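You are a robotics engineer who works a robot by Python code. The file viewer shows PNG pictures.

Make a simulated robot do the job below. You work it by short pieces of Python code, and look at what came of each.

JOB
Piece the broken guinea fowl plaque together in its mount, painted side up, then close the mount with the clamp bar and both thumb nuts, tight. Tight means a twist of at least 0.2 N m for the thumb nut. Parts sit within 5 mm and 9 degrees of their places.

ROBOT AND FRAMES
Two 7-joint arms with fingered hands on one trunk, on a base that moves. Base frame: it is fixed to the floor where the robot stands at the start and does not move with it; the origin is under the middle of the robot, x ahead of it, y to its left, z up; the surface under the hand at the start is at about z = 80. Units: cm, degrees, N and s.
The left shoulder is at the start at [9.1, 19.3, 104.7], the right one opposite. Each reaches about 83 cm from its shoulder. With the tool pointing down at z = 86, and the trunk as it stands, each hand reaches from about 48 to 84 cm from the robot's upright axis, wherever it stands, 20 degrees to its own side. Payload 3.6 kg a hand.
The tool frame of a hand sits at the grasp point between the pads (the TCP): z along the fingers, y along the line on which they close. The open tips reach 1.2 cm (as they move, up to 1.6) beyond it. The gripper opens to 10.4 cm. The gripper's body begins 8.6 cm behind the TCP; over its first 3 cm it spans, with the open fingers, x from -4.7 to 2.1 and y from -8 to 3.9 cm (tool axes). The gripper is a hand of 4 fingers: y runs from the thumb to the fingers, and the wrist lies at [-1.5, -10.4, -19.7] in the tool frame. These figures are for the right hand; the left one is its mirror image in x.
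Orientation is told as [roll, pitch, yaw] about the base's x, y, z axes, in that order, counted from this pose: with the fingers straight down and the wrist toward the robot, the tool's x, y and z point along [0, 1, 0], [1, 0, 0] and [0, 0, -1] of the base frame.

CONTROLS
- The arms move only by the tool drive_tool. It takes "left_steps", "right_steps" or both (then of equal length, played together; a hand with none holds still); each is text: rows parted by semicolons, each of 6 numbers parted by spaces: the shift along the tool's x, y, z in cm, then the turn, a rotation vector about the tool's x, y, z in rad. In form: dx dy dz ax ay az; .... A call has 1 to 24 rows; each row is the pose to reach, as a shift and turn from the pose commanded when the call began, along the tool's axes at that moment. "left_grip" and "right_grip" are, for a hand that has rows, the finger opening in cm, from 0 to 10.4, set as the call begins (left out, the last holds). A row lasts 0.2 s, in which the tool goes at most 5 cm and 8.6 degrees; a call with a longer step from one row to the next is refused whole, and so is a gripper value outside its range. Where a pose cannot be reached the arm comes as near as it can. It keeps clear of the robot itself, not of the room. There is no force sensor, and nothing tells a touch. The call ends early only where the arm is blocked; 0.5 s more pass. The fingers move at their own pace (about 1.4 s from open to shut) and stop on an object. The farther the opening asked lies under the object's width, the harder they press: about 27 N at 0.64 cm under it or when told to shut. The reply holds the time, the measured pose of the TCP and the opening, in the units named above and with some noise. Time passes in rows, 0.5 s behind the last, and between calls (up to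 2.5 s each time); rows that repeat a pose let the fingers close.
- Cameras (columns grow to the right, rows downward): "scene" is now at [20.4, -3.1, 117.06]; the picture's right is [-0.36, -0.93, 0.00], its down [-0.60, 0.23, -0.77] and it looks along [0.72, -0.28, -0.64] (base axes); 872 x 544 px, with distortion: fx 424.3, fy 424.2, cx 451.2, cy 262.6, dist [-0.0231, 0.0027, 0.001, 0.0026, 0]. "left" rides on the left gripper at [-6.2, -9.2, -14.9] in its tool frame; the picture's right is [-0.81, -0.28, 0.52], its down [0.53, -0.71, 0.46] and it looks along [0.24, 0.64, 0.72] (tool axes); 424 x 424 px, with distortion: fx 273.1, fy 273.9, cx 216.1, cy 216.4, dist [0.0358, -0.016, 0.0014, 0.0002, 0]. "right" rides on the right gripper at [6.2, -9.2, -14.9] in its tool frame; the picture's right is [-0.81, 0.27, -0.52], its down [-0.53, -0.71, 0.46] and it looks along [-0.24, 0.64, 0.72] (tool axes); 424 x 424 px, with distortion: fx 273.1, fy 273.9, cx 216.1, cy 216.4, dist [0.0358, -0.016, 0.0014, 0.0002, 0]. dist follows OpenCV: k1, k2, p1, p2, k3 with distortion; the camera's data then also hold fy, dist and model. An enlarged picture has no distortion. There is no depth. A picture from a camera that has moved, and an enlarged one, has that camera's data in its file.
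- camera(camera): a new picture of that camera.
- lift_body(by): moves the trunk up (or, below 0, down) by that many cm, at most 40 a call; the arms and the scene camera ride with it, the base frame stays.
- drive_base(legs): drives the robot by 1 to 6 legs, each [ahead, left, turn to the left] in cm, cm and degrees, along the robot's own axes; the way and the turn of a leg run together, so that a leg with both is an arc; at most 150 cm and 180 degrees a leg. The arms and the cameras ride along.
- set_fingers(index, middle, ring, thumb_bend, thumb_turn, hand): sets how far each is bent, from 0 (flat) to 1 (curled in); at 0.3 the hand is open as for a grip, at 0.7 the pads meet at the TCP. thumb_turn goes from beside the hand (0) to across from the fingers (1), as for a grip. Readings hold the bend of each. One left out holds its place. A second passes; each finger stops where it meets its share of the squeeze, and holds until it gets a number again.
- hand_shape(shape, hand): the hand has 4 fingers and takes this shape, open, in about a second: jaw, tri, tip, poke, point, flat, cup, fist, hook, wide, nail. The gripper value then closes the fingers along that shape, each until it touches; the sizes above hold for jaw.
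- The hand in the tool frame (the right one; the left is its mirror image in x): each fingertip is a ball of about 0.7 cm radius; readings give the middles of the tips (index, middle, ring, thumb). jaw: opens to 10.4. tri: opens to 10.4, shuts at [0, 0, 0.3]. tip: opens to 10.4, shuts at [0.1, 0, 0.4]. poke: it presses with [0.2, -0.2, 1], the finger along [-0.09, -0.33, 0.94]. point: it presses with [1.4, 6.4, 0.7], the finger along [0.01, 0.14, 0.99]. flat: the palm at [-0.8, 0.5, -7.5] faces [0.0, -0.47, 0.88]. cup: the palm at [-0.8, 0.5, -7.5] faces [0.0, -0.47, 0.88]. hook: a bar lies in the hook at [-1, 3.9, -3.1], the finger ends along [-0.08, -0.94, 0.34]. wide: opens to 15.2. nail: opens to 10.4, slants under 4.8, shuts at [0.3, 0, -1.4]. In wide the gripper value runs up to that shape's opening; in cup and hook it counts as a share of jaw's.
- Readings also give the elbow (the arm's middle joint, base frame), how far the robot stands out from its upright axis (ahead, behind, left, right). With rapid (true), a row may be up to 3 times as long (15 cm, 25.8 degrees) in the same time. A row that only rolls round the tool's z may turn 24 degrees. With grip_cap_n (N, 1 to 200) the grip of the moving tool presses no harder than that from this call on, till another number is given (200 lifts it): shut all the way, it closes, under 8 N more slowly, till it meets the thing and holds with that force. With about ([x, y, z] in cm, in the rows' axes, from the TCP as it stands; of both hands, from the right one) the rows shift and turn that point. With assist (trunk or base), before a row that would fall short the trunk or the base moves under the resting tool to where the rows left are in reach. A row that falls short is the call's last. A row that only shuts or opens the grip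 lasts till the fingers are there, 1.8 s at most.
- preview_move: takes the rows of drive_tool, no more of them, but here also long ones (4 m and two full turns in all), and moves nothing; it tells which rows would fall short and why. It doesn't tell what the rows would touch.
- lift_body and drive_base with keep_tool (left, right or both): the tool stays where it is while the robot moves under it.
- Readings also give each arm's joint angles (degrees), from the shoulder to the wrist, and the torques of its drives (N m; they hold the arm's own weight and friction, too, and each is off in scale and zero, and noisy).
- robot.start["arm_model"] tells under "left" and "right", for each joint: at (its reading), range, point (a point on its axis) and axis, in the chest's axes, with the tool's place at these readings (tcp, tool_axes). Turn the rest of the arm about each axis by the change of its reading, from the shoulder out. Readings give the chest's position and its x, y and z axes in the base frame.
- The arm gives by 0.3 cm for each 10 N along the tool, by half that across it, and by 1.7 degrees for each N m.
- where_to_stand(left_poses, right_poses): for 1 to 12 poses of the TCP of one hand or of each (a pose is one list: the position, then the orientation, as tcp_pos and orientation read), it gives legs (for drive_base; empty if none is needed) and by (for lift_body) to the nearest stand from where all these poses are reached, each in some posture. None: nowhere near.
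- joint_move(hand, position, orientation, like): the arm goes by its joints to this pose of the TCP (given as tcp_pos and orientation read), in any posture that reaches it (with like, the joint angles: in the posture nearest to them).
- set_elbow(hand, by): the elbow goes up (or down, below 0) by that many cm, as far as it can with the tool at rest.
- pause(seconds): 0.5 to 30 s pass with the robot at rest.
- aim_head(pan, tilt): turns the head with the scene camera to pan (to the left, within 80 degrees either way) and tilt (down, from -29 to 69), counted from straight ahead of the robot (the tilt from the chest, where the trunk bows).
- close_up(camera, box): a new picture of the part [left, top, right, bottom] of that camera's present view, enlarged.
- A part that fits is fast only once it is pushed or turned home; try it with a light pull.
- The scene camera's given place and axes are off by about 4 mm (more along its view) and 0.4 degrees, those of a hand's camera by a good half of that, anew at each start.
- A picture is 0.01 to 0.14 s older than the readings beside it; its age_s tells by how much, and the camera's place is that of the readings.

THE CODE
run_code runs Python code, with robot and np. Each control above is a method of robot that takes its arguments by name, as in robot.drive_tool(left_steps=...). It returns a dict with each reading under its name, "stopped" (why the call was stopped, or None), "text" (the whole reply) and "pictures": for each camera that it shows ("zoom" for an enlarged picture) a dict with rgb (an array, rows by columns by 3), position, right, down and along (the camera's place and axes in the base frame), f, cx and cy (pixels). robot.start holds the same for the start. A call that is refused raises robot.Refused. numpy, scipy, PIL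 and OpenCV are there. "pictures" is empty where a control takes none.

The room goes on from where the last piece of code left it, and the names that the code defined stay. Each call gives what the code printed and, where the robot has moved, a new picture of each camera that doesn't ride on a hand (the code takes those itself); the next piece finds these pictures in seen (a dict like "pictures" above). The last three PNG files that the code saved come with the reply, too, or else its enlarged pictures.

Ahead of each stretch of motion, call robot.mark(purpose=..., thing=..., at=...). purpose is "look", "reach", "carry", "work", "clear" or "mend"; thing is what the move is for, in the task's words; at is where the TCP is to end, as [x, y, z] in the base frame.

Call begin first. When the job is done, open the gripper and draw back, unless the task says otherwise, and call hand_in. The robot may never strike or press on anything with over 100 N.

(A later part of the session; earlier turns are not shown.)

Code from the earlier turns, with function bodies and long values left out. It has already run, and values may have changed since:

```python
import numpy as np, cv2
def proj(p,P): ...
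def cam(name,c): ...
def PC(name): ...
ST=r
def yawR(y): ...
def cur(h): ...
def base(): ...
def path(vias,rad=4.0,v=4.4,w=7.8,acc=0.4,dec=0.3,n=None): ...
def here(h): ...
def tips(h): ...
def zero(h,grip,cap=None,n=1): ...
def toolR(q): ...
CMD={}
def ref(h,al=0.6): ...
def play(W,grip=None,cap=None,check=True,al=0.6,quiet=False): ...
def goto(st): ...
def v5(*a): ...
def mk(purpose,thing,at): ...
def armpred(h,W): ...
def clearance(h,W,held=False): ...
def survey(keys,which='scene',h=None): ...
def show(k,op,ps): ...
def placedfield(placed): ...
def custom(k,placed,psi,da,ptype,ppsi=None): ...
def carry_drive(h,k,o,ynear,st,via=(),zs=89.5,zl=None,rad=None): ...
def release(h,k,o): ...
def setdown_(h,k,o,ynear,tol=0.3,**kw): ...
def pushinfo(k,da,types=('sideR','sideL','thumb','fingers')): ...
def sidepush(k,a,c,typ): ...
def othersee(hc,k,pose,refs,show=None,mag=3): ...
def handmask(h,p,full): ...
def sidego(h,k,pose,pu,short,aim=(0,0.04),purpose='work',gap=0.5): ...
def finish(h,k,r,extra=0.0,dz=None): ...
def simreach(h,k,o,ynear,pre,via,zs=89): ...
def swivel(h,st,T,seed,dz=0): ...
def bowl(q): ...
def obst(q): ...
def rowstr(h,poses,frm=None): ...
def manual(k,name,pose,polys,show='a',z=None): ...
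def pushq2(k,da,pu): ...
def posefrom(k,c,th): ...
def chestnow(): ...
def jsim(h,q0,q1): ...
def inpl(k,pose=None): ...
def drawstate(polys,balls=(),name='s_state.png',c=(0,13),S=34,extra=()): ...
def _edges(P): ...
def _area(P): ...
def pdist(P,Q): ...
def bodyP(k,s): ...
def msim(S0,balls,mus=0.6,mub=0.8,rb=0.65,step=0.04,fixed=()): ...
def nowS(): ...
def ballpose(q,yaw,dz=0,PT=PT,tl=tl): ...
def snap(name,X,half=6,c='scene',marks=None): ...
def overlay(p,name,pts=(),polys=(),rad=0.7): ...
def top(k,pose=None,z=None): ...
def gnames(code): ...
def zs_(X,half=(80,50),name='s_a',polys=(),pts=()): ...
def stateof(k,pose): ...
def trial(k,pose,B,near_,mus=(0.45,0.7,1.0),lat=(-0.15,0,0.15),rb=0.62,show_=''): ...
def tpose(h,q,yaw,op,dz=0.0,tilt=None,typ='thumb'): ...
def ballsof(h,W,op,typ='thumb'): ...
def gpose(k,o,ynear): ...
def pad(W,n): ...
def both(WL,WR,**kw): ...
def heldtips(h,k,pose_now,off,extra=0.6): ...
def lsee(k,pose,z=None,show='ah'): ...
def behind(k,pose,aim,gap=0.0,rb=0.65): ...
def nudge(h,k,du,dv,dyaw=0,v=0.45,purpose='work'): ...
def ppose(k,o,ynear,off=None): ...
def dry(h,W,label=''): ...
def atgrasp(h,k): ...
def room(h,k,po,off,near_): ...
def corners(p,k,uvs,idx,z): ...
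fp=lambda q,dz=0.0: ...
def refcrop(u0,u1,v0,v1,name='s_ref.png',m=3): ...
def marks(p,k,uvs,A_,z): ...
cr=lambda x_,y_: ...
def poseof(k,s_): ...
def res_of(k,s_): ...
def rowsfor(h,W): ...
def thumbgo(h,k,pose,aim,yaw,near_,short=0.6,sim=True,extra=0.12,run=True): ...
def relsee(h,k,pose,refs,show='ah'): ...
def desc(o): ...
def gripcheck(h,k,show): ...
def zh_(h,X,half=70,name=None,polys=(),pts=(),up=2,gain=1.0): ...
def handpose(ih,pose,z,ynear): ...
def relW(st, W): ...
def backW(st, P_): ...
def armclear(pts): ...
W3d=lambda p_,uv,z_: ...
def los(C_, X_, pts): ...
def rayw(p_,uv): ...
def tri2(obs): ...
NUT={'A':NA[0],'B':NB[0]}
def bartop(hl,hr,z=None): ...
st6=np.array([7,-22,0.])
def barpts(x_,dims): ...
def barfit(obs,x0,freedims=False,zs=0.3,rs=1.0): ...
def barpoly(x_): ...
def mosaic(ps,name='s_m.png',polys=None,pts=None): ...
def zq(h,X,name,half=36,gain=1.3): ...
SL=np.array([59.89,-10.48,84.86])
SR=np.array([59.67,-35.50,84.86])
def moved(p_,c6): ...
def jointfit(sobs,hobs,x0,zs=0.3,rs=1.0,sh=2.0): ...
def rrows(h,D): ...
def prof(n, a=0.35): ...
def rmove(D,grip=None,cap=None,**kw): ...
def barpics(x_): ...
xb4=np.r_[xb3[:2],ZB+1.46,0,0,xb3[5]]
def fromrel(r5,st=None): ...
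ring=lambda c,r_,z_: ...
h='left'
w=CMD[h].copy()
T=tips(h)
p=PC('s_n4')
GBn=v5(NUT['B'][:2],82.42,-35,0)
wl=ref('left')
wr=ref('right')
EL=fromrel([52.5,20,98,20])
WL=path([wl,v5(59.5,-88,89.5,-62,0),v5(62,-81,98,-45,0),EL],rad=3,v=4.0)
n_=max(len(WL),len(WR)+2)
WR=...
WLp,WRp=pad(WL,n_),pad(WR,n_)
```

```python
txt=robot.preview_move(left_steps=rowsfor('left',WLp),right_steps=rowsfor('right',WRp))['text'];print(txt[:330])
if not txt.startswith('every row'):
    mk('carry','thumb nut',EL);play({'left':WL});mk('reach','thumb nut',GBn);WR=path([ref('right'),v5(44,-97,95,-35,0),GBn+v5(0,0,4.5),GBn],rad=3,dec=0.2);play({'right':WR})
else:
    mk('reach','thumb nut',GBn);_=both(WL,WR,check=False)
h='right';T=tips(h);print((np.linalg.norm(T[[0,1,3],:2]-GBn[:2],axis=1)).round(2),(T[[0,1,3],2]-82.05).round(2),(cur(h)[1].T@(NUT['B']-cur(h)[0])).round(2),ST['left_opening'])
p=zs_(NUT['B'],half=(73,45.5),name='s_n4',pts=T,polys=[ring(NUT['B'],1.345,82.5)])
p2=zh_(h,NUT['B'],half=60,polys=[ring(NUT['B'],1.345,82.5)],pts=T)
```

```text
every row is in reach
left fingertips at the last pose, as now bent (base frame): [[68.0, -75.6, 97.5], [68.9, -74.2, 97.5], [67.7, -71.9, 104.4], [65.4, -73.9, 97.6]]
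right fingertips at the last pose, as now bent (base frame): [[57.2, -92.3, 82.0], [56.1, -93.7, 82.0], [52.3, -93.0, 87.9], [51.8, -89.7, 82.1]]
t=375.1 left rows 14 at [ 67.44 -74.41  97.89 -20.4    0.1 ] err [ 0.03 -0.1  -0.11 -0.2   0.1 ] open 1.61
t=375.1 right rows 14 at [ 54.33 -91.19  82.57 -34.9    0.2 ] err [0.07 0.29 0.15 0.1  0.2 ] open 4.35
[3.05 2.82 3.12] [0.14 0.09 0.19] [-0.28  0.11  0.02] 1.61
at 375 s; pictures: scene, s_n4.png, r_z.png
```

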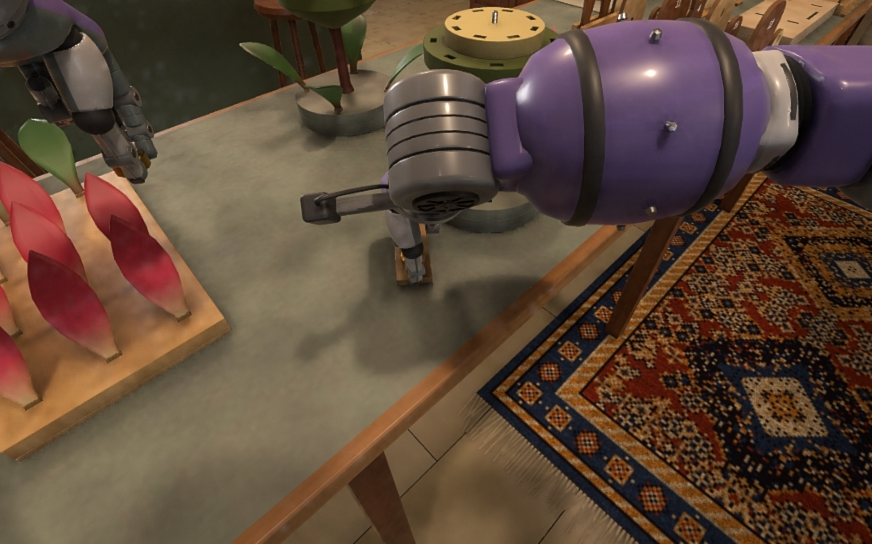

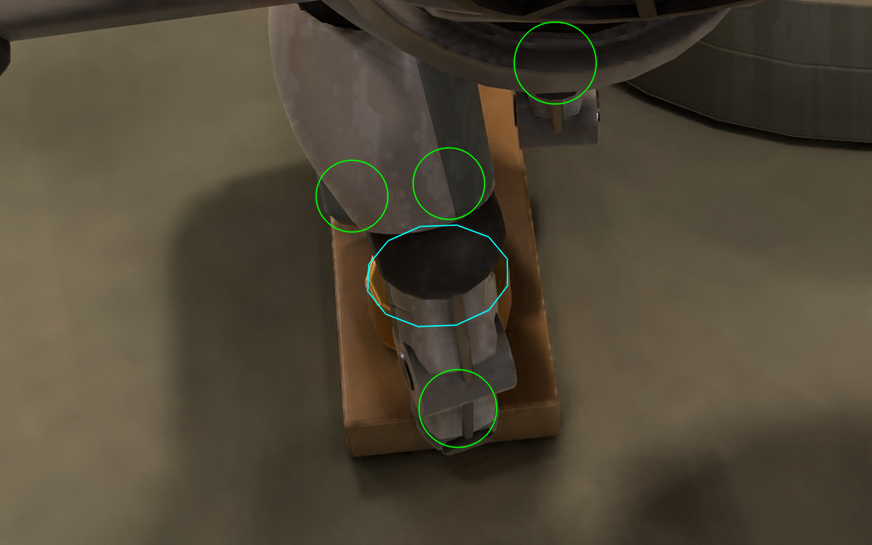

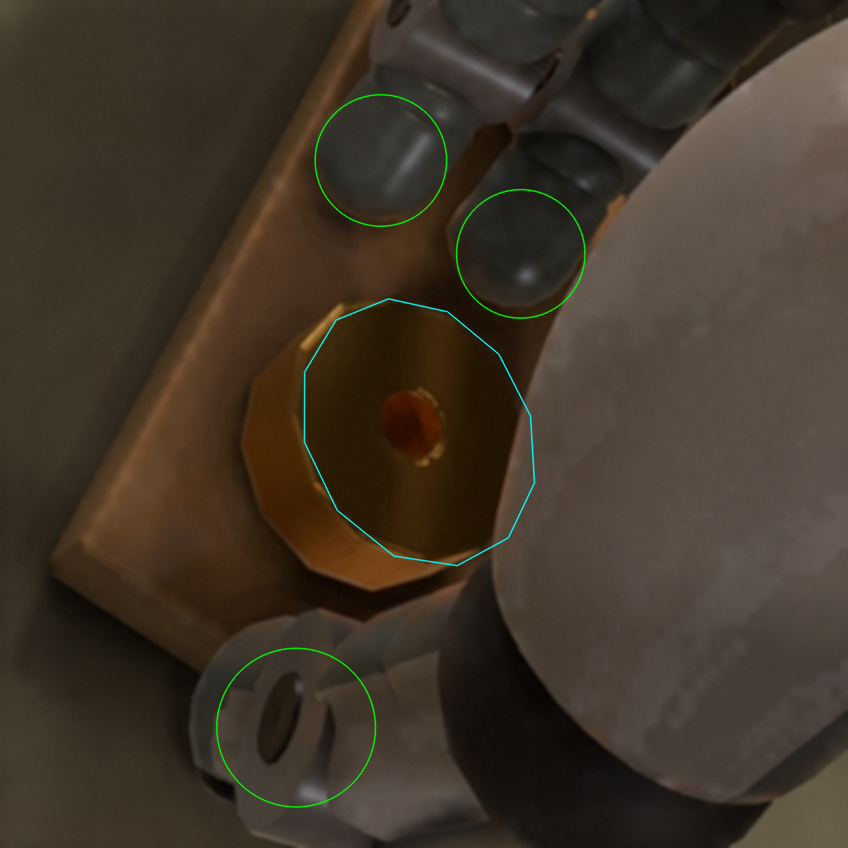

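```python
w=CMD[h].copy();R_=cur(h)[1];e=w+v5(R_@np.array([-0.23,0.25,0.1]),0,0)
play({h:path([w,e],v=0.5,acc=0.8,dec=0.6)},al=0,check=False);print((cur(h)[1].T@(NUT['B']-cur(h)[0])).round(2))
_=zero(h,0,cap=10);print(ST['right_fingertips'])
p2=zh_(h,NUT['B'],half=60,name='r_z1')
mk('carry','thumb nut',[SR[0],SR[1],86.4])
w=CMD[h].copy();play({h:np.array([w+v5(0,0,z_) for z_ in (0.4,1.1,2.2,3.6,4.5)])},al=0,check=False);print(ST['right_fingertips'])
p=zs_(NUT['B']+[0,0,2],half=(73,45.5),name='s_n4')
p2=zh_(h,here(h)[:3],half=60)
```

```text
t=375.8 right rows 2 at [ 54.39 -91.61  82.49 -34.9    0.2 ] err [0.06 0.2  0.17 0.1  0.2 ] open 4.35
[ 0.03 -0.18 -0.06]
t=377.3 right grip 0 -> 1.93 [54.42, -91.66, 82.51]
[[0.92, 1.7, 0.4], [-0.89, 1.64, 0.42], [-2.43, -0.67, -5.63], [-0.02, -1.8, 0.26]]
t=378.8 right rows 5 at [ 54.34 -91.58  86.97 -34.9    0.2 ] err [0.01 0.23 0.15 0.1  0.2 ] open 1.87
[[0.92, 1.7, 0.4], [-0.89, 1.64, 0.42], [-2.57, -0.37, -6.52], [0.01, -1.71, 0.31]]
at 379 s; pictures: scene, r_z1.png, s_n4.png, r_z.png
```

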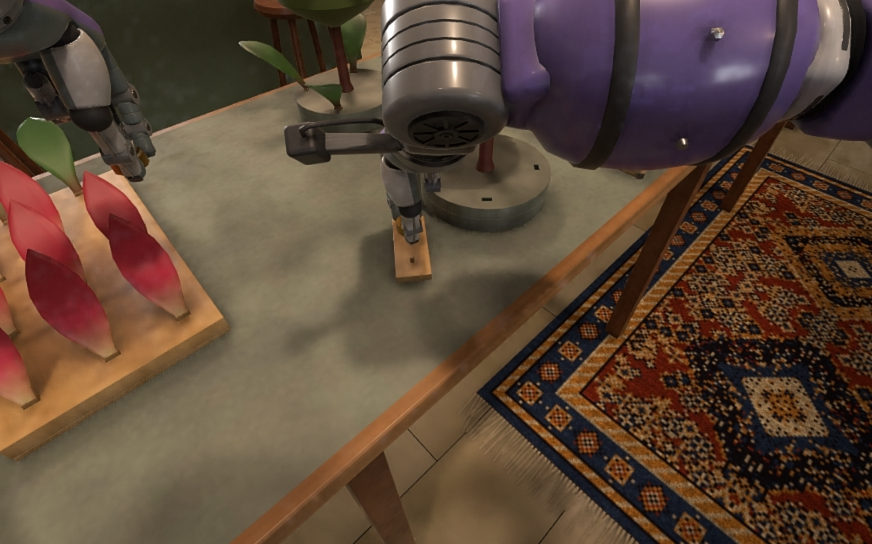

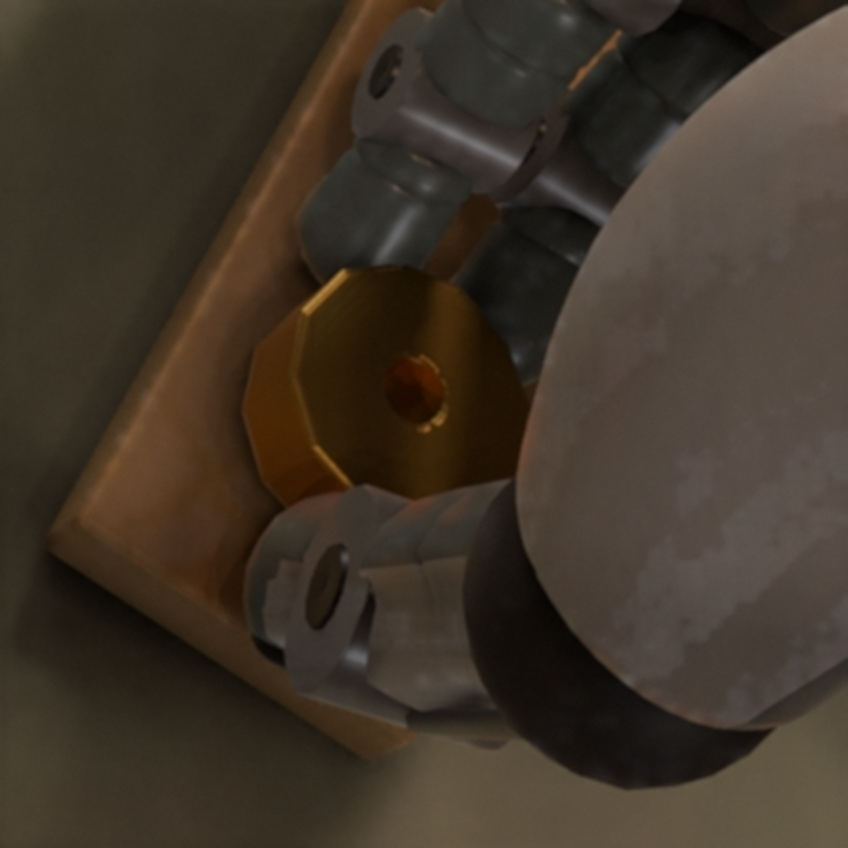

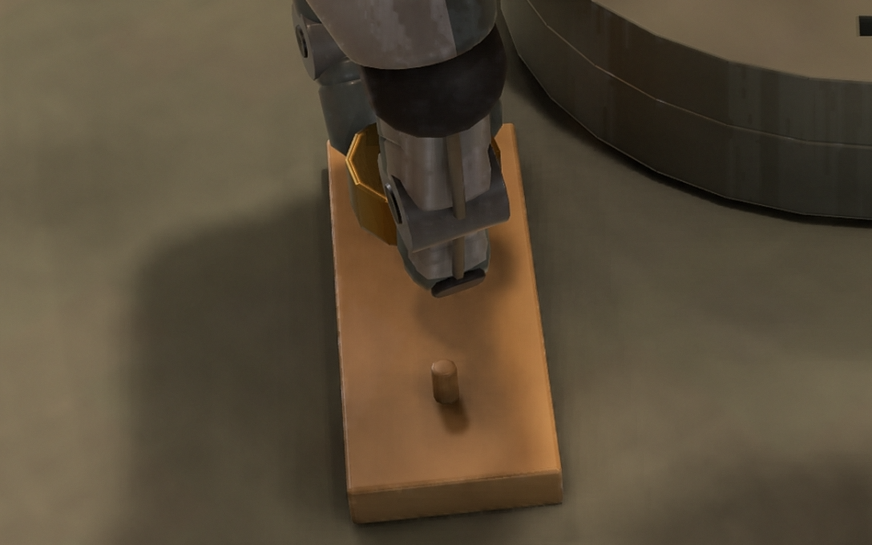

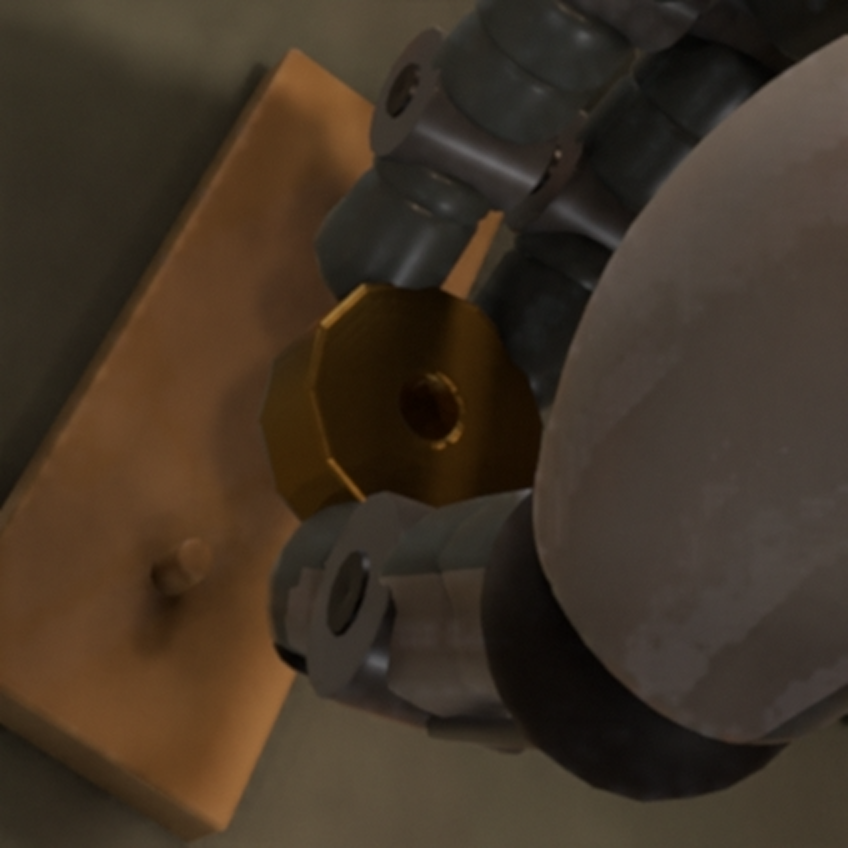

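```python
import inspect
for k,v in ST.items():
    if k not in('text','pictures'): print(k,v)
print(CMD)
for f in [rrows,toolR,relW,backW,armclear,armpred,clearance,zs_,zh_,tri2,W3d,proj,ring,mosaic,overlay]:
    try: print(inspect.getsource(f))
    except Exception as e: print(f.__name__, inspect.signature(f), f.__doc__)
p=robot.camera(camera='scene')['pictures']['scene']
from PIL import Image
Image.fromarray(p['rgb']).save('s_now.png')
```

```text
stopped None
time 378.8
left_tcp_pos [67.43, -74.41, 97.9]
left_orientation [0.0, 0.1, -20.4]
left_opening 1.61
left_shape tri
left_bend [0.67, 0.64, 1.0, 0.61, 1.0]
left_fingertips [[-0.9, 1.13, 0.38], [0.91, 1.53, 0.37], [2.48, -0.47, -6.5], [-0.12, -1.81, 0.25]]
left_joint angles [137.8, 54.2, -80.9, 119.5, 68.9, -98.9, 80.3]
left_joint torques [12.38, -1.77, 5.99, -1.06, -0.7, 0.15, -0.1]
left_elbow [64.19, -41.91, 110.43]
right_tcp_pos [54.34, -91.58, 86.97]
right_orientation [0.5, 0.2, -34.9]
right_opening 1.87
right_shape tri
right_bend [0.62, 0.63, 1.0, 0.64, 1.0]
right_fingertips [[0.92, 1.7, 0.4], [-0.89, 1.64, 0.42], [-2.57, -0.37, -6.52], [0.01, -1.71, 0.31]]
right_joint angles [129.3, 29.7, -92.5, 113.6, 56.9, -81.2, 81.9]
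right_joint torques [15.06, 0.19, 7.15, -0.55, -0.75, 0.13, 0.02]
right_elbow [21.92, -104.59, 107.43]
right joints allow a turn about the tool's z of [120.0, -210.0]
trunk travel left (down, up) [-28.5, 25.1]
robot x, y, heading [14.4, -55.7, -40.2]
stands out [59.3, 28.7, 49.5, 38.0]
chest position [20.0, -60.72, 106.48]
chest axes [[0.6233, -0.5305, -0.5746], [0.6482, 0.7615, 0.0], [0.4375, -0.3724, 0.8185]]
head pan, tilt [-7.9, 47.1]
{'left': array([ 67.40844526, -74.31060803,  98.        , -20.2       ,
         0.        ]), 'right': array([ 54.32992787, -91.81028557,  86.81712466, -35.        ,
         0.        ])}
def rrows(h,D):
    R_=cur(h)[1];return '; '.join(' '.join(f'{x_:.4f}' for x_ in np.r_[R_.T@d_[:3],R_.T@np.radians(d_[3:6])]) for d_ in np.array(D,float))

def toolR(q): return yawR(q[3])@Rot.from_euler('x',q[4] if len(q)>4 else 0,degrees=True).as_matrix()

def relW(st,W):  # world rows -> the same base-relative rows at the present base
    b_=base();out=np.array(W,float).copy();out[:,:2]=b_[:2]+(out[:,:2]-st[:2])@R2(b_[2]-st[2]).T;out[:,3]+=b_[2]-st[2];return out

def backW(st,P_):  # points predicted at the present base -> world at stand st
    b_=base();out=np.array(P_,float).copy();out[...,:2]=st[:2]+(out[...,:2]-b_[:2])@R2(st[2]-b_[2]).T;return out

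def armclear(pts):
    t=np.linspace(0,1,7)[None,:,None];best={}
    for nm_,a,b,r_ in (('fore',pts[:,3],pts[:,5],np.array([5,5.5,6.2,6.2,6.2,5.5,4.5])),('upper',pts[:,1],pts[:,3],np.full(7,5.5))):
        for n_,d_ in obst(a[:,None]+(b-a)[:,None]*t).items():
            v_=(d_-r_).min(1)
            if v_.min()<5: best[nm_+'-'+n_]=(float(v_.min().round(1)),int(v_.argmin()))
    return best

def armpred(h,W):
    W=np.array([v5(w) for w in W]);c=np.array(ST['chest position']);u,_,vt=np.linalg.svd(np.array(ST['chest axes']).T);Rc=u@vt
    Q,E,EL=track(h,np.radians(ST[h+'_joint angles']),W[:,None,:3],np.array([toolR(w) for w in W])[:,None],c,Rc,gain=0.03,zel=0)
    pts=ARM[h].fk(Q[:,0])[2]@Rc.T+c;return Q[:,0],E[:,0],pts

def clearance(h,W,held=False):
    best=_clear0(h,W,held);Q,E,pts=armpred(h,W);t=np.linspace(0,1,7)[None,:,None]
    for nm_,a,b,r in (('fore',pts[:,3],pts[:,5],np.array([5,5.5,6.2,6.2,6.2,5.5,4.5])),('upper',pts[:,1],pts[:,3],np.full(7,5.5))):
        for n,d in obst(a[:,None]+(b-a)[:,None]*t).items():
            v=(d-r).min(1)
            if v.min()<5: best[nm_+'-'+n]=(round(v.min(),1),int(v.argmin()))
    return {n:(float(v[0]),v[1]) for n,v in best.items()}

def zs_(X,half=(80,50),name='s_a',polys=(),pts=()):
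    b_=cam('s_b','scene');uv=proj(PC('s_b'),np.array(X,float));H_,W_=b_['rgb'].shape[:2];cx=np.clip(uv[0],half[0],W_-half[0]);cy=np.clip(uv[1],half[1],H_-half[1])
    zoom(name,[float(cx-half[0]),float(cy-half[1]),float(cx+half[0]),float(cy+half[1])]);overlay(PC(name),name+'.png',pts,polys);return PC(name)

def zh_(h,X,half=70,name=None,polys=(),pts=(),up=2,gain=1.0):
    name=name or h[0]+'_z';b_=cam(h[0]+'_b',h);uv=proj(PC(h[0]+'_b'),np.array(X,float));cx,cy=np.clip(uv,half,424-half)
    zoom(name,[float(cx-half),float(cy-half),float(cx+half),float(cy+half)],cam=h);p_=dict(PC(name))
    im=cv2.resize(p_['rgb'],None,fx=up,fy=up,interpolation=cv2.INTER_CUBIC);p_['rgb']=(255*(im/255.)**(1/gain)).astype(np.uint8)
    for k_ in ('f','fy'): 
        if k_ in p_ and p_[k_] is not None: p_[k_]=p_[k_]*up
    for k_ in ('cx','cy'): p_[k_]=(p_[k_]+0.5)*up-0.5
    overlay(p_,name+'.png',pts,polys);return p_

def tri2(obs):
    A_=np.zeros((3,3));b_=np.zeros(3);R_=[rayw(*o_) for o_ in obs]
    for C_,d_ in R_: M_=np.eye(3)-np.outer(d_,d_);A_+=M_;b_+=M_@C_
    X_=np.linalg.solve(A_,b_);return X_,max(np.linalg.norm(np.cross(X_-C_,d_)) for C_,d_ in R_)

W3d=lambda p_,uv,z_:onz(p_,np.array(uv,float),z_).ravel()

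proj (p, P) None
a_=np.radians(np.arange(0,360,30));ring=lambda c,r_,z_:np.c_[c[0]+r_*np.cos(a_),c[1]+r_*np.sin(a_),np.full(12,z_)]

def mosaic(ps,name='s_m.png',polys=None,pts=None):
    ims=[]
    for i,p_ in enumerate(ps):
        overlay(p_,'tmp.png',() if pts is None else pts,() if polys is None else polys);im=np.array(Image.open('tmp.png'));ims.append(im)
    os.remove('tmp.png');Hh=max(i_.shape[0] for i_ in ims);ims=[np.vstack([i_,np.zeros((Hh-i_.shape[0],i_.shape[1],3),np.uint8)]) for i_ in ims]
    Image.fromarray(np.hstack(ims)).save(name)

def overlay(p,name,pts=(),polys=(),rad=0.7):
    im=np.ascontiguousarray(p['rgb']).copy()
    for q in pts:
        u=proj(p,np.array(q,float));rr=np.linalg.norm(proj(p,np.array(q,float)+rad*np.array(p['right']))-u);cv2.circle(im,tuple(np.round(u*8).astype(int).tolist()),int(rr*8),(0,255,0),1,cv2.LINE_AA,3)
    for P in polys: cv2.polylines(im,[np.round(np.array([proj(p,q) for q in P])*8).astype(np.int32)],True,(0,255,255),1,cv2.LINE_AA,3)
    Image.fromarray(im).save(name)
at 379 s; pictures: s_now.png
```

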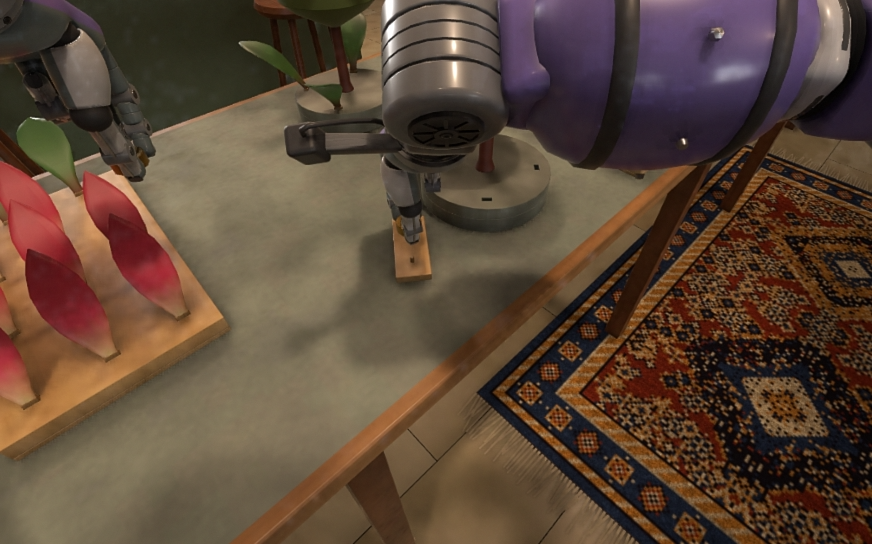

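```python
print(base(),st6)
for yw in (40,70,100):
    e=fromrel([52.5,-13.5,98,yw])
    s=ref('right')
    W=path([s,v5(s[0]-0.3,s[1]+1.5,92,s[3]+5),e],rad=3)
    print(np.round(e,1));D_,Er,pts_=dry('right',W,f'yaw{yw}')
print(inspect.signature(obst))
print([n for n in obst(np.zeros((1,1,3)))])
```

```text
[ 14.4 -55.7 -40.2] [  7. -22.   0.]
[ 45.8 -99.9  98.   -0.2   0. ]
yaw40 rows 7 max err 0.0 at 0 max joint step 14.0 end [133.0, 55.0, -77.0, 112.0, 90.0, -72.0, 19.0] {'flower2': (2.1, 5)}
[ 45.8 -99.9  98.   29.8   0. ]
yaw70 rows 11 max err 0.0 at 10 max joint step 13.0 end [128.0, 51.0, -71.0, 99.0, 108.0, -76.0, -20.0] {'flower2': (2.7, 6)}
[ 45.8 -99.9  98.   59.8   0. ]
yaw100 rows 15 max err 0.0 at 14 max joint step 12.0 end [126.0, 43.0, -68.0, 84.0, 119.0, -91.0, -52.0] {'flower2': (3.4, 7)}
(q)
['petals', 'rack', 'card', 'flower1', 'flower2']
at 379 s; pictures: none, as the robot has not moved
```

```python
e=fromrel([52.5,-11,98,100]);s=ref('right')
W=path([s,v5(s[0]-1.0,s[1]+1.5,92,s[3]+12),e],rad=3)
D_,Er,pts_=dry('right',W,'up')
print(np.round(W,1))
pv=robot.preview_move(right_steps=rowsfor('right',W));print(pv['text'][:300])
```

```text
up rows 15 max err 0.0 at 14 max joint step 12.0 end [126.0, 40.0, -68.0, 85.0, 118.0, -89.0, -50.0] {'flower2': (3.9, 0)}
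[[ 54.1 -91.3  88.1 -32.    0.1]
 [ 53.6 -90.6  90.5 -26.2   0. ]
 [ 53.  -90.6  92.3 -18.9   0. ]
 [ 52.5 -91.2  92.8 -11.6   0. ]
 [ 52.  -91.9  93.3  -4.3   0. ]
 [ 51.5 -92.6  93.9   3.    0. ]
 [ 51.  -93.3  94.4  10.2   0. ]
 [ 50.4 -94.   94.9  17.5   0. ]
 [ 49.9 -94.7  95.5  24.8   0. ]
 [ 49.4 -95.4  96.   32.1   0. ]
 [ 48.9 -96.1  96.5  39.4   0. ]
 [ 48.3 -96.7  97.   46.7   0. ]
 [ 47.9 -97.4  97.5  53.2   0. ]
 [ 47.6 -97.8  97.8  57.6   0. ]
 [ 47.4 -98.   98.   59.8   0. ]]
every row is in reach
right fingertips at the last pose, as now bent (base frame): [[47.5, -95.9, 97.7], [49.0, -96.9, 97.7], [49.4, -99.5, 104.7], [46.6, -99.3, 97.8]]
at 379 s; pictures: scene
```

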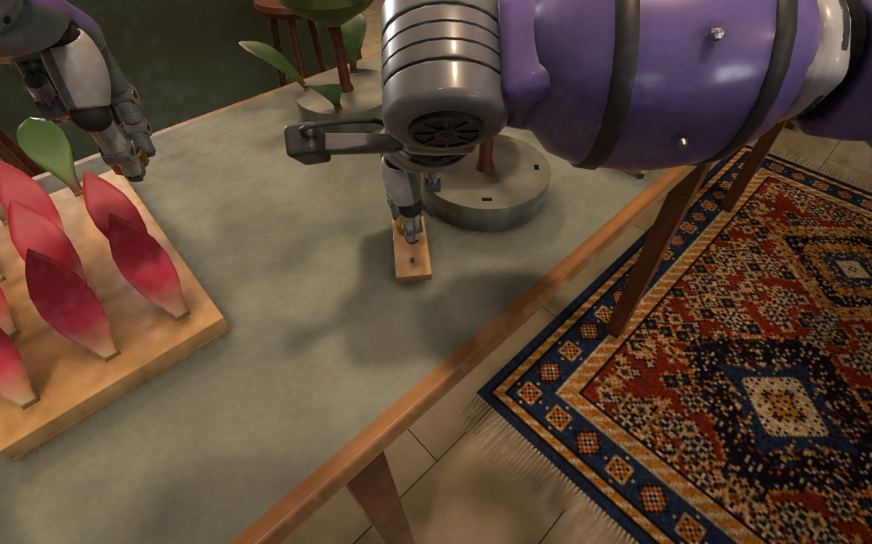

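```python
mk('carry','thumb nut',e[:3]);r=play({'right':W})
print(ST['right_joint angles'],ST['left_opening'],ST['right_opening'])
```

```text
t=382.2 right rows 15 at [ 47.63 -97.87  98.17  59.6   -0.3 ] err [ 0.23  0.12  0.17 -0.2  -0.3 ] open 1.89
[126.5, 40.4, -70.8, 84.5, 119.4, -87.5, -51.1] 1.63 1.89
at 382 s; pictures: scene
```

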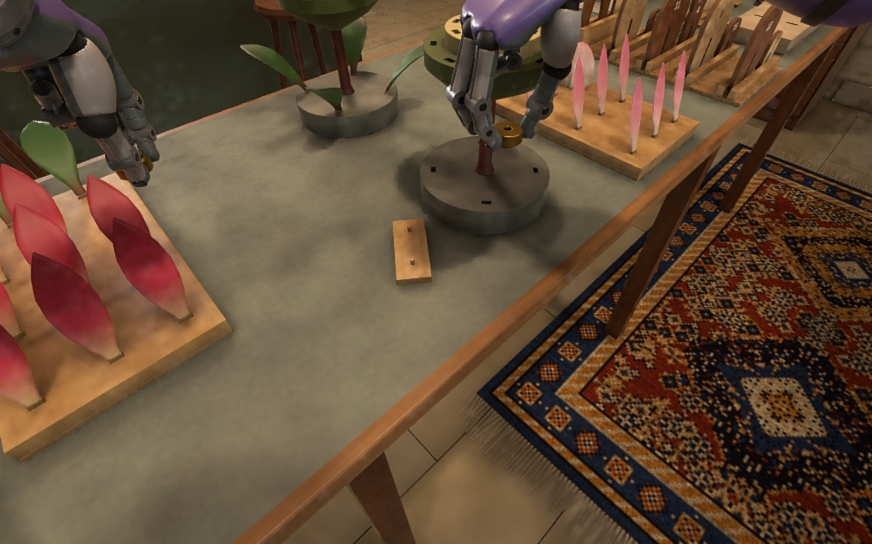

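```python
mk('carry','thumb nuts',[59.5,-33,98]);r=goto(st6)
print(base(),ST['left_tcp_pos'],ST['left_orientation'],ST['right_tcp_pos'],ST['right_orientation'],ST['left_opening'],ST['right_opening'],CMD)
```

```text
base [6.72, -22.55, 0.0] t 385.5 chest [14.14, -22.41, 107.18]
[  6.72 -22.55   0.  ] [59.42, -2.41, 98.02] [0.0, -0.1, 19.6] [59.31, -33.2, 97.99] [-0.1, -0.2, 99.5] 1.63 1.89 {}
at 385 s; pictures: scene
```

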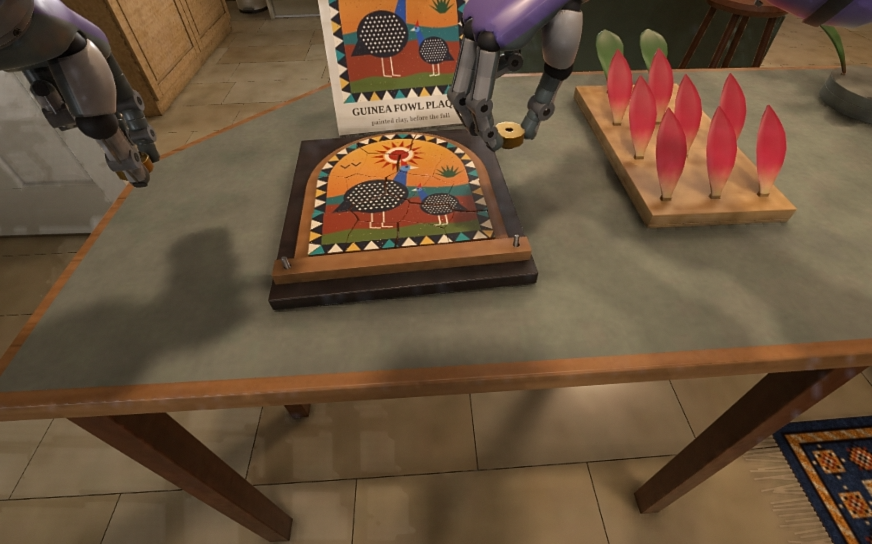

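```python
print(SL,SR)
pl=zs_(SL,half=(73,45.5),name='s_l',polys=[barpoly(xb4),ring(SL,0.3,SL[2]),ring(SL,0.3,83.53)])
pr=zs_(SR,half=(73,45.5),name='s_r',polys=[barpoly(xb4),ring(SR,0.3,SR[2]),ring(SR,0.3,83.53)])
pn=zs_(cur('right')[0],half=(73,45.5),name='s_n',polys=[ring(cur('right')[0],1.35,cur('right')[0][2]-0.05)])
```

```text
[ 59.89 -10.48  84.86] [ 59.67 -35.5   84.86]
Traceback (most recent call last):
  File "code249", line 2, in <module>
    pl=zs_(SL,half=(73,45.5),name='s_l',polys=[barpoly(xb4),ring(SL,0.3,SL[2]),ring(SL,0.3,83.53)])
  File "code119", line 11, in zs_
    zoom(name,[float(cx-half[0]),float(cy-half[1]),float(cx+half[0]),float(cy+half[1])]);overlay(PC(name),name+'.png',pts,polys);return PC(name)
                                                                                         ~~~~~~~^^^^^^^^^^^^^^^^^^^^^^^^^^^^^^^^
  File "code116", line 11, in overlay
    for P in polys: cv2.polylines(im,[np.round(np.array([proj(p,q) for q in P])*8).astype(np.int32)],True,(0,255,255),1,cv2.LINE_AA,3)
                                               ~~~~~~~~^^^^^^^^^^^^^^^^^^^^^^^^
ValueError: setting an array element with a sequence. The requested array has an inhomogeneous shape after 1 dimensions. The detected shape was (4,) + inhomogeneous part.
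at 385 s; pictures: 1403_zoom.png
```

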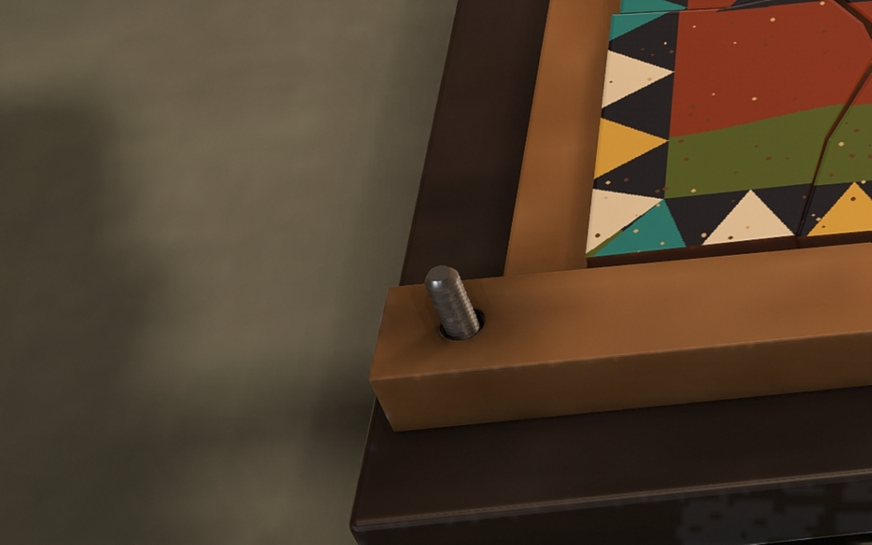

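```python
BP=list(barpoly(xb4))
pl=zs_(SL,half=(73,45.5),name='s_l',polys=BP+[ring(SL,0.2,SL[2])])
pr=zs_(SR,half=(73,45.5),name='s_r',polys=BP+[ring(SR,0.2,SR[2])])
pn=zs_(cur('right')[0],half=(73,45.5),name='s_n',polys=[ring(cur('right')[0],1.35,cur('right')[0][2]-0.05)])
```

```text
at 385 s; pictures: s_l.png, s_r.png, s_n.png
```

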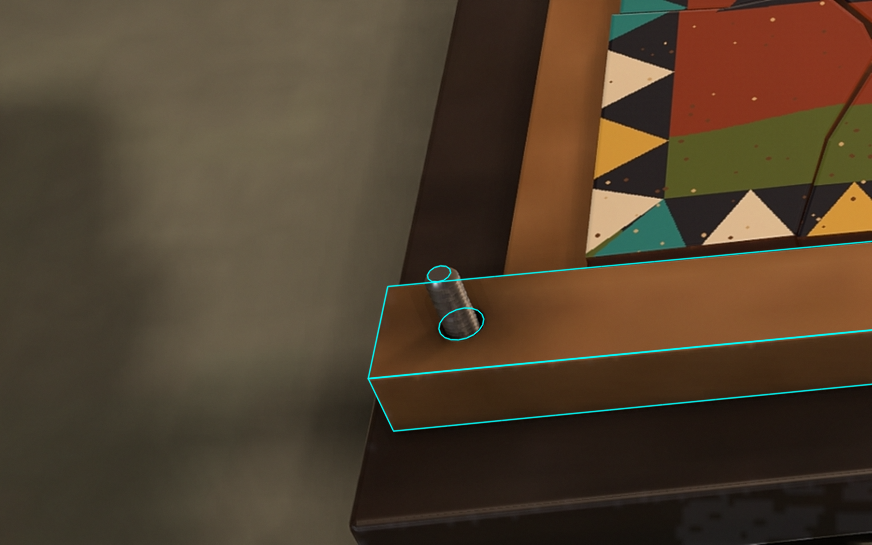

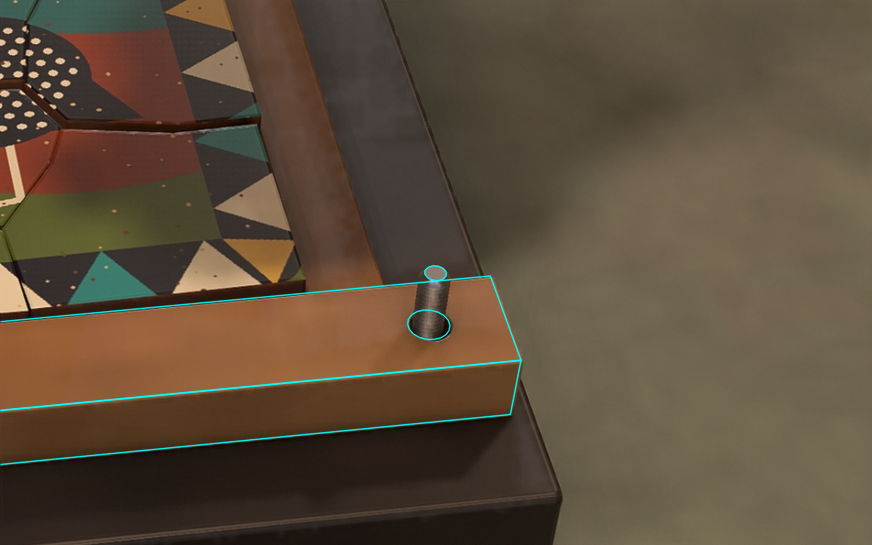

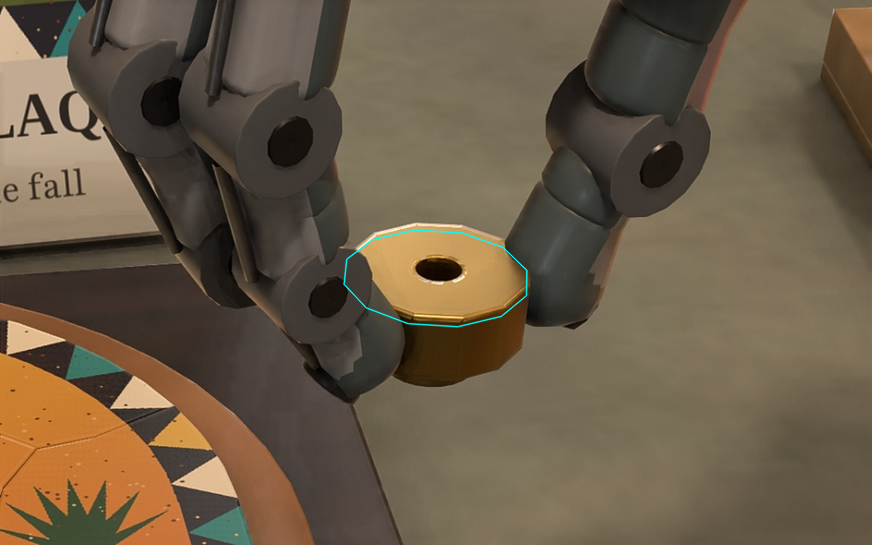

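```python
print(cam('s_b','scene')['position'])
for h,Sx,y0s,y1 in (('left',SL,(30,60,80),-170),('right',SR,(100,115,125),-70)):
    for y0 in y0s:
        s=ref(h);W=path([s,v5(Sx[0],Sx[1],87,y0)]);n0=len(W)
        ys=np.arange(y0,y1-1,-10.);W=np.vstack([W,[v5(Sx[0],Sx[1],86,y) for y in ys]])
        Q_,Er,pts_=armpred(h,W);D_=np.degrees(Q_)
        print(h,y0,'approach err',Er[:n0].max().round(2))
        if y0==y0s[-1]:
            for i in range(n0,len(W),2): print('  ',W[i,3],Er[i].round(2),D_[i].round().tolist(),'elbow',pts_[i,3].round().tolist(),'wrist',pts_[i,5].round().tolist())
```

```text
[ 26.97 -23.66 117.41]
left 30 approach err 0.0
left 60 approach err 0.0
left 80 approach err 0.0
   80.0 0.0 [141.0, 20.0, -112.0, 97.0, 87.0, -106.0, 152.0] elbow [45.0, 5.0, 114.0] wrist [57.0, -21.0, 106.0]
   60.0 0.0 [144.0, 25.0, -113.0, 106.0, 78.0, -99.0, 139.0] elbow [44.0, 7.0, 115.0] wrist [53.0, -19.0, 106.0]
   40.0 0.0 [144.0, 31.0, -113.0, 115.0, 68.0, -92.0, 124.0] elbow [43.0, 10.0, 114.0] wrist [51.0, -16.0, 106.0]
   20.0 0.0 [142.0, 39.0, -111.0, 120.0, 60.0, -83.0, 106.0] elbow [41.0, 14.0, 113.0] wrist [50.0, -13.0, 106.0]
   0.0 0.0 [139.0, 46.0, -108.0, 122.0, 57.0, -71.0, 84.0] elbow [39.0, 17.0, 111.0] wrist [49.0, -9.0, 106.0]
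   -20.0 0.0 [137.0, 52.0, -105.0, 121.0, 62.0, -59.0, 59.0] elbow [37.0, 20.0, 110.0] wrist [51.0, -5.0, 106.0]
   -40.0 0.0 [135.0, 55.0, -103.0, 116.0, 77.0, -49.0, 27.0] elbow [36.0, 21.0, 109.0] wrist [53.0, -3.0, 106.0]
   -60.0 0.0 [131.0, 55.0, -98.0, 108.0, 98.0, -49.0, -9.0] elbow [36.0, 21.0, 108.0] wrist [56.0, -1.0, 106.0]
   -80.0 0.0 [126.0, 51.0, -92.0, 98.0, 113.0, -59.0, -39.0] elbow [38.0, 19.0, 106.0] wrist [60.0, 0.0, 106.0]
   -100.0 0.0 [122.0, 45.0, -87.0, 88.0, 120.0, -72.0, -62.0] elbow [40.0, 17.0, 105.0] wrist [63.0, -0.0, 106.0]
   -120.0 0.0 [121.0, 38.0, -84.0, 77.0, 123.0, -87.0, -81.0] elbow [42.0, 14.0, 105.0] wrist [66.0, -2.0, 106.0]
   -140.0 0.0 [122.0, 31.0, -85.0, 68.0, 123.0, -99.0, -99.0] elbow [44.0, 10.0, 105.0] wrist [69.0, -5.0, 106.0]
   -160.0 0.0 [124.0, 24.0, -89.0, 61.0, 121.0, -109.0, -117.0] elbow [46.0, 7.0, 106.0] wrist [70.0, -8.0, 106.0]
right 100 approach err 0.0
right 115 approach err 0.0
right 125 approach err 0.0
   125.0 0.0 [116.0, 36.0, -76.0, 75.0, 118.0, -94.0, -84.0] elbow [42.0, -58.0, 103.0] wrist [67.0, -43.0, 106.0]
   105.0 0.0 [115.0, 44.0, -75.0, 85.0, 116.0, -81.0, -66.0] elbow [40.0, -61.0, 103.0] wrist [64.0, -45.0, 106.0]
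   85.0 0.0 [114.0, 50.0, -76.0, 95.0, 109.0, -69.0, -44.0] elbow [38.0, -64.0, 103.0] wrist [60.0, -46.0, 106.0]
   65.0 0.0 [115.0, 55.0, -78.0, 105.0, 96.0, -60.0, -18.0] elbow [36.0, -66.0, 103.0] wrist [57.0, -46.0, 106.0]
   45.0 0.0 [117.0, 57.0, -81.0, 114.0, 79.0, -58.0, 13.0] elbow [35.0, -66.0, 104.0] wrist [53.0, -44.0, 106.0]
   25.0 0.0 [117.0, 55.0, -81.0, 120.0, 63.0, -66.0, 43.0] elbow [36.0, -66.0, 104.0] wrist [51.0, -41.0, 106.0]
   5.0 0.0 [117.0, 51.0, -82.0, 123.0, 53.0, -80.0, 68.0] elbow [37.0, -64.0, 104.0] wrist [49.0, -38.0, 106.0]
   -15.0 0.0 [118.0, 44.0, -83.0, 122.0, 50.0, -95.0, 89.0] elbow [40.0, -62.0, 104.0] wrist [49.0, -34.0, 106.0]
   -35.0 0.0 [121.0, 38.0, -86.0, 117.0, 53.0, -107.0, 108.0] elbow [42.0, -58.0, 104.0] wrist [50.0, -31.0, 106.0]
   -55.0 0.0 [126.0, 31.0, -92.0, 110.0, 62.0, -113.0, 128.0] elbow [44.0, -55.0, 106.0] wrist [52.0, -28.0, 106.0]
at 385 s; pictures: none, as the robot has not moved
```

```python
NOFF={'left':np.array([0.2,-0.3]),'right':np.array([0.03,-0.15])};STUD={'left':SL,'right':SR}
def overstud(h,yaw,z,off=None):
    off=NOFF[h] if off is None else off
    o=yawR(yaw)@np.r_[off,0];return v5(STUD[h][0]-o[0],STUD[h][1]-o[1],z,yaw,0)
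eL=overstud('left',65,87.3);eR=overstud('right',105,87.2)
sL,sR=ref('left'),ref('right')
WL=path([sL,v5(eL[0],eL[1],90,65),eL],rad=2.5);WR=path([sR,v5(eR[0],eR[1],90,105),eR],rad=2.5,n=len(WL))
print(eL,eR);dry('left',WL,'L');dry('right',WR,'R')
print(np.round(WL,1),np.round(WR,1))
```

```text
[ 60.19804704 -10.29263132  87.3         65.           0.        ] [ 59.66015492 -35.34734655  87.2        105.           0.        ]
L rows 9 max err 0.0 at 5 max joint step 9.0 end [140.0, 25.0, -107.0, 104.0, 78.0, -106.0, 140.0] {}
R rows 9 max err 0.0 at 0 max joint step 2.0 end [115.0, 43.0, -73.0, 85.0, 115.0, -83.0, -64.0] {}
[[ 59.5  -2.9  97.5  22.4  -0.1]
 [ 59.6  -3.9  96.5  28.   -0.1]
 [ 59.7  -5.1  95.3  34.9  -0.1]
 [ 59.8  -6.3  94.1  41.9  -0.1]
 [ 59.9  -7.5  92.9  48.8  -0. ]
 [ 60.   -8.7  91.6  55.8  -0. ]
 [ 60.1  -9.8  90.5  62.1  -0. ]
 [ 60.2 -10.3  88.5  65.   -0. ]
 [ 60.2 -10.3  87.3  65.    0. ]] [[ 59.3 -33.4  97.4  99.9  -0.2]
 [ 59.4 -33.7  96.2 100.8  -0.2]
 [ 59.5 -34.1  94.6 101.8  -0.1]
 [ 59.5 -34.5  93.1 102.9  -0.1]
 [ 59.6 -34.9  91.6 103.9  -0. ]
 [ 59.6 -35.2  90.  104.6  -0. ]
 [ 59.7 -35.3  88.6 105.   -0. ]
 [ 59.7 -35.3  87.7 105.    0. ]
 [ 59.7 -35.3  87.2 105.    0. ]]
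at 385 s; pictures: none, as the robot has not moved
```

```python
mk('carry','thumb nuts',eR[:3]);r=both(WL,WR)
pl=zs_(SL+[0,0,1],half=(73,45.5),name='s_l',polys=[ring(SL,0.2,SL[2]),ring(SL,1.35,87.15),ring(SL,0.36,87.15)])
pr=zs_(SR+[0,0,1],half=(73,45.5),name='s_r',polys=[ring(SR,0.2,SR[2]),ring(SR,1.35,87.15),ring(SR,0.36,87.15)])
hl=zh_('left',SL+[0,0,1],half=60,polys=BP+[ring(SL,1.35,87.15),ring(SL,0.36,87.15)]);hr=zh_('right',SR+[0,0,1],half=60,polys=BP+[ring(SR,1.35,87.15),ring(SR,0.36,87.15)])
mosaic([hl,hr],'s_m.png')
import os
for f in ('l_z.png','r_z.png'):
    print(Image.open(f).size)
im=np.hstack([np.array(Image.open(f)) for f in ('l_z.png','r_z.png')]);Image.fromarray(im).save('s_m.png')
Image.open('s_l.png').save('s_l.png');Image.open('s_r.png').save('s_r.png');Image.fromarray(im).save('s_m.png')
```

```text
t=388.1 left rows 9 at [ 60.2  -10.23  87.28  64.9    0.  ] err [ 0.    0.06 -0.02 -0.1   0.  ] open 1.63
t=388.1 right rows 9 at [ 59.77 -35.26  87.1  105.     0.1 ] err [ 0.11  0.09 -0.1  -0.    0.1 ] open 1.89
(848, 848)
(848, 848)
at 388 s; pictures: scene, s_l.png, s_r.png, s_m.png
```

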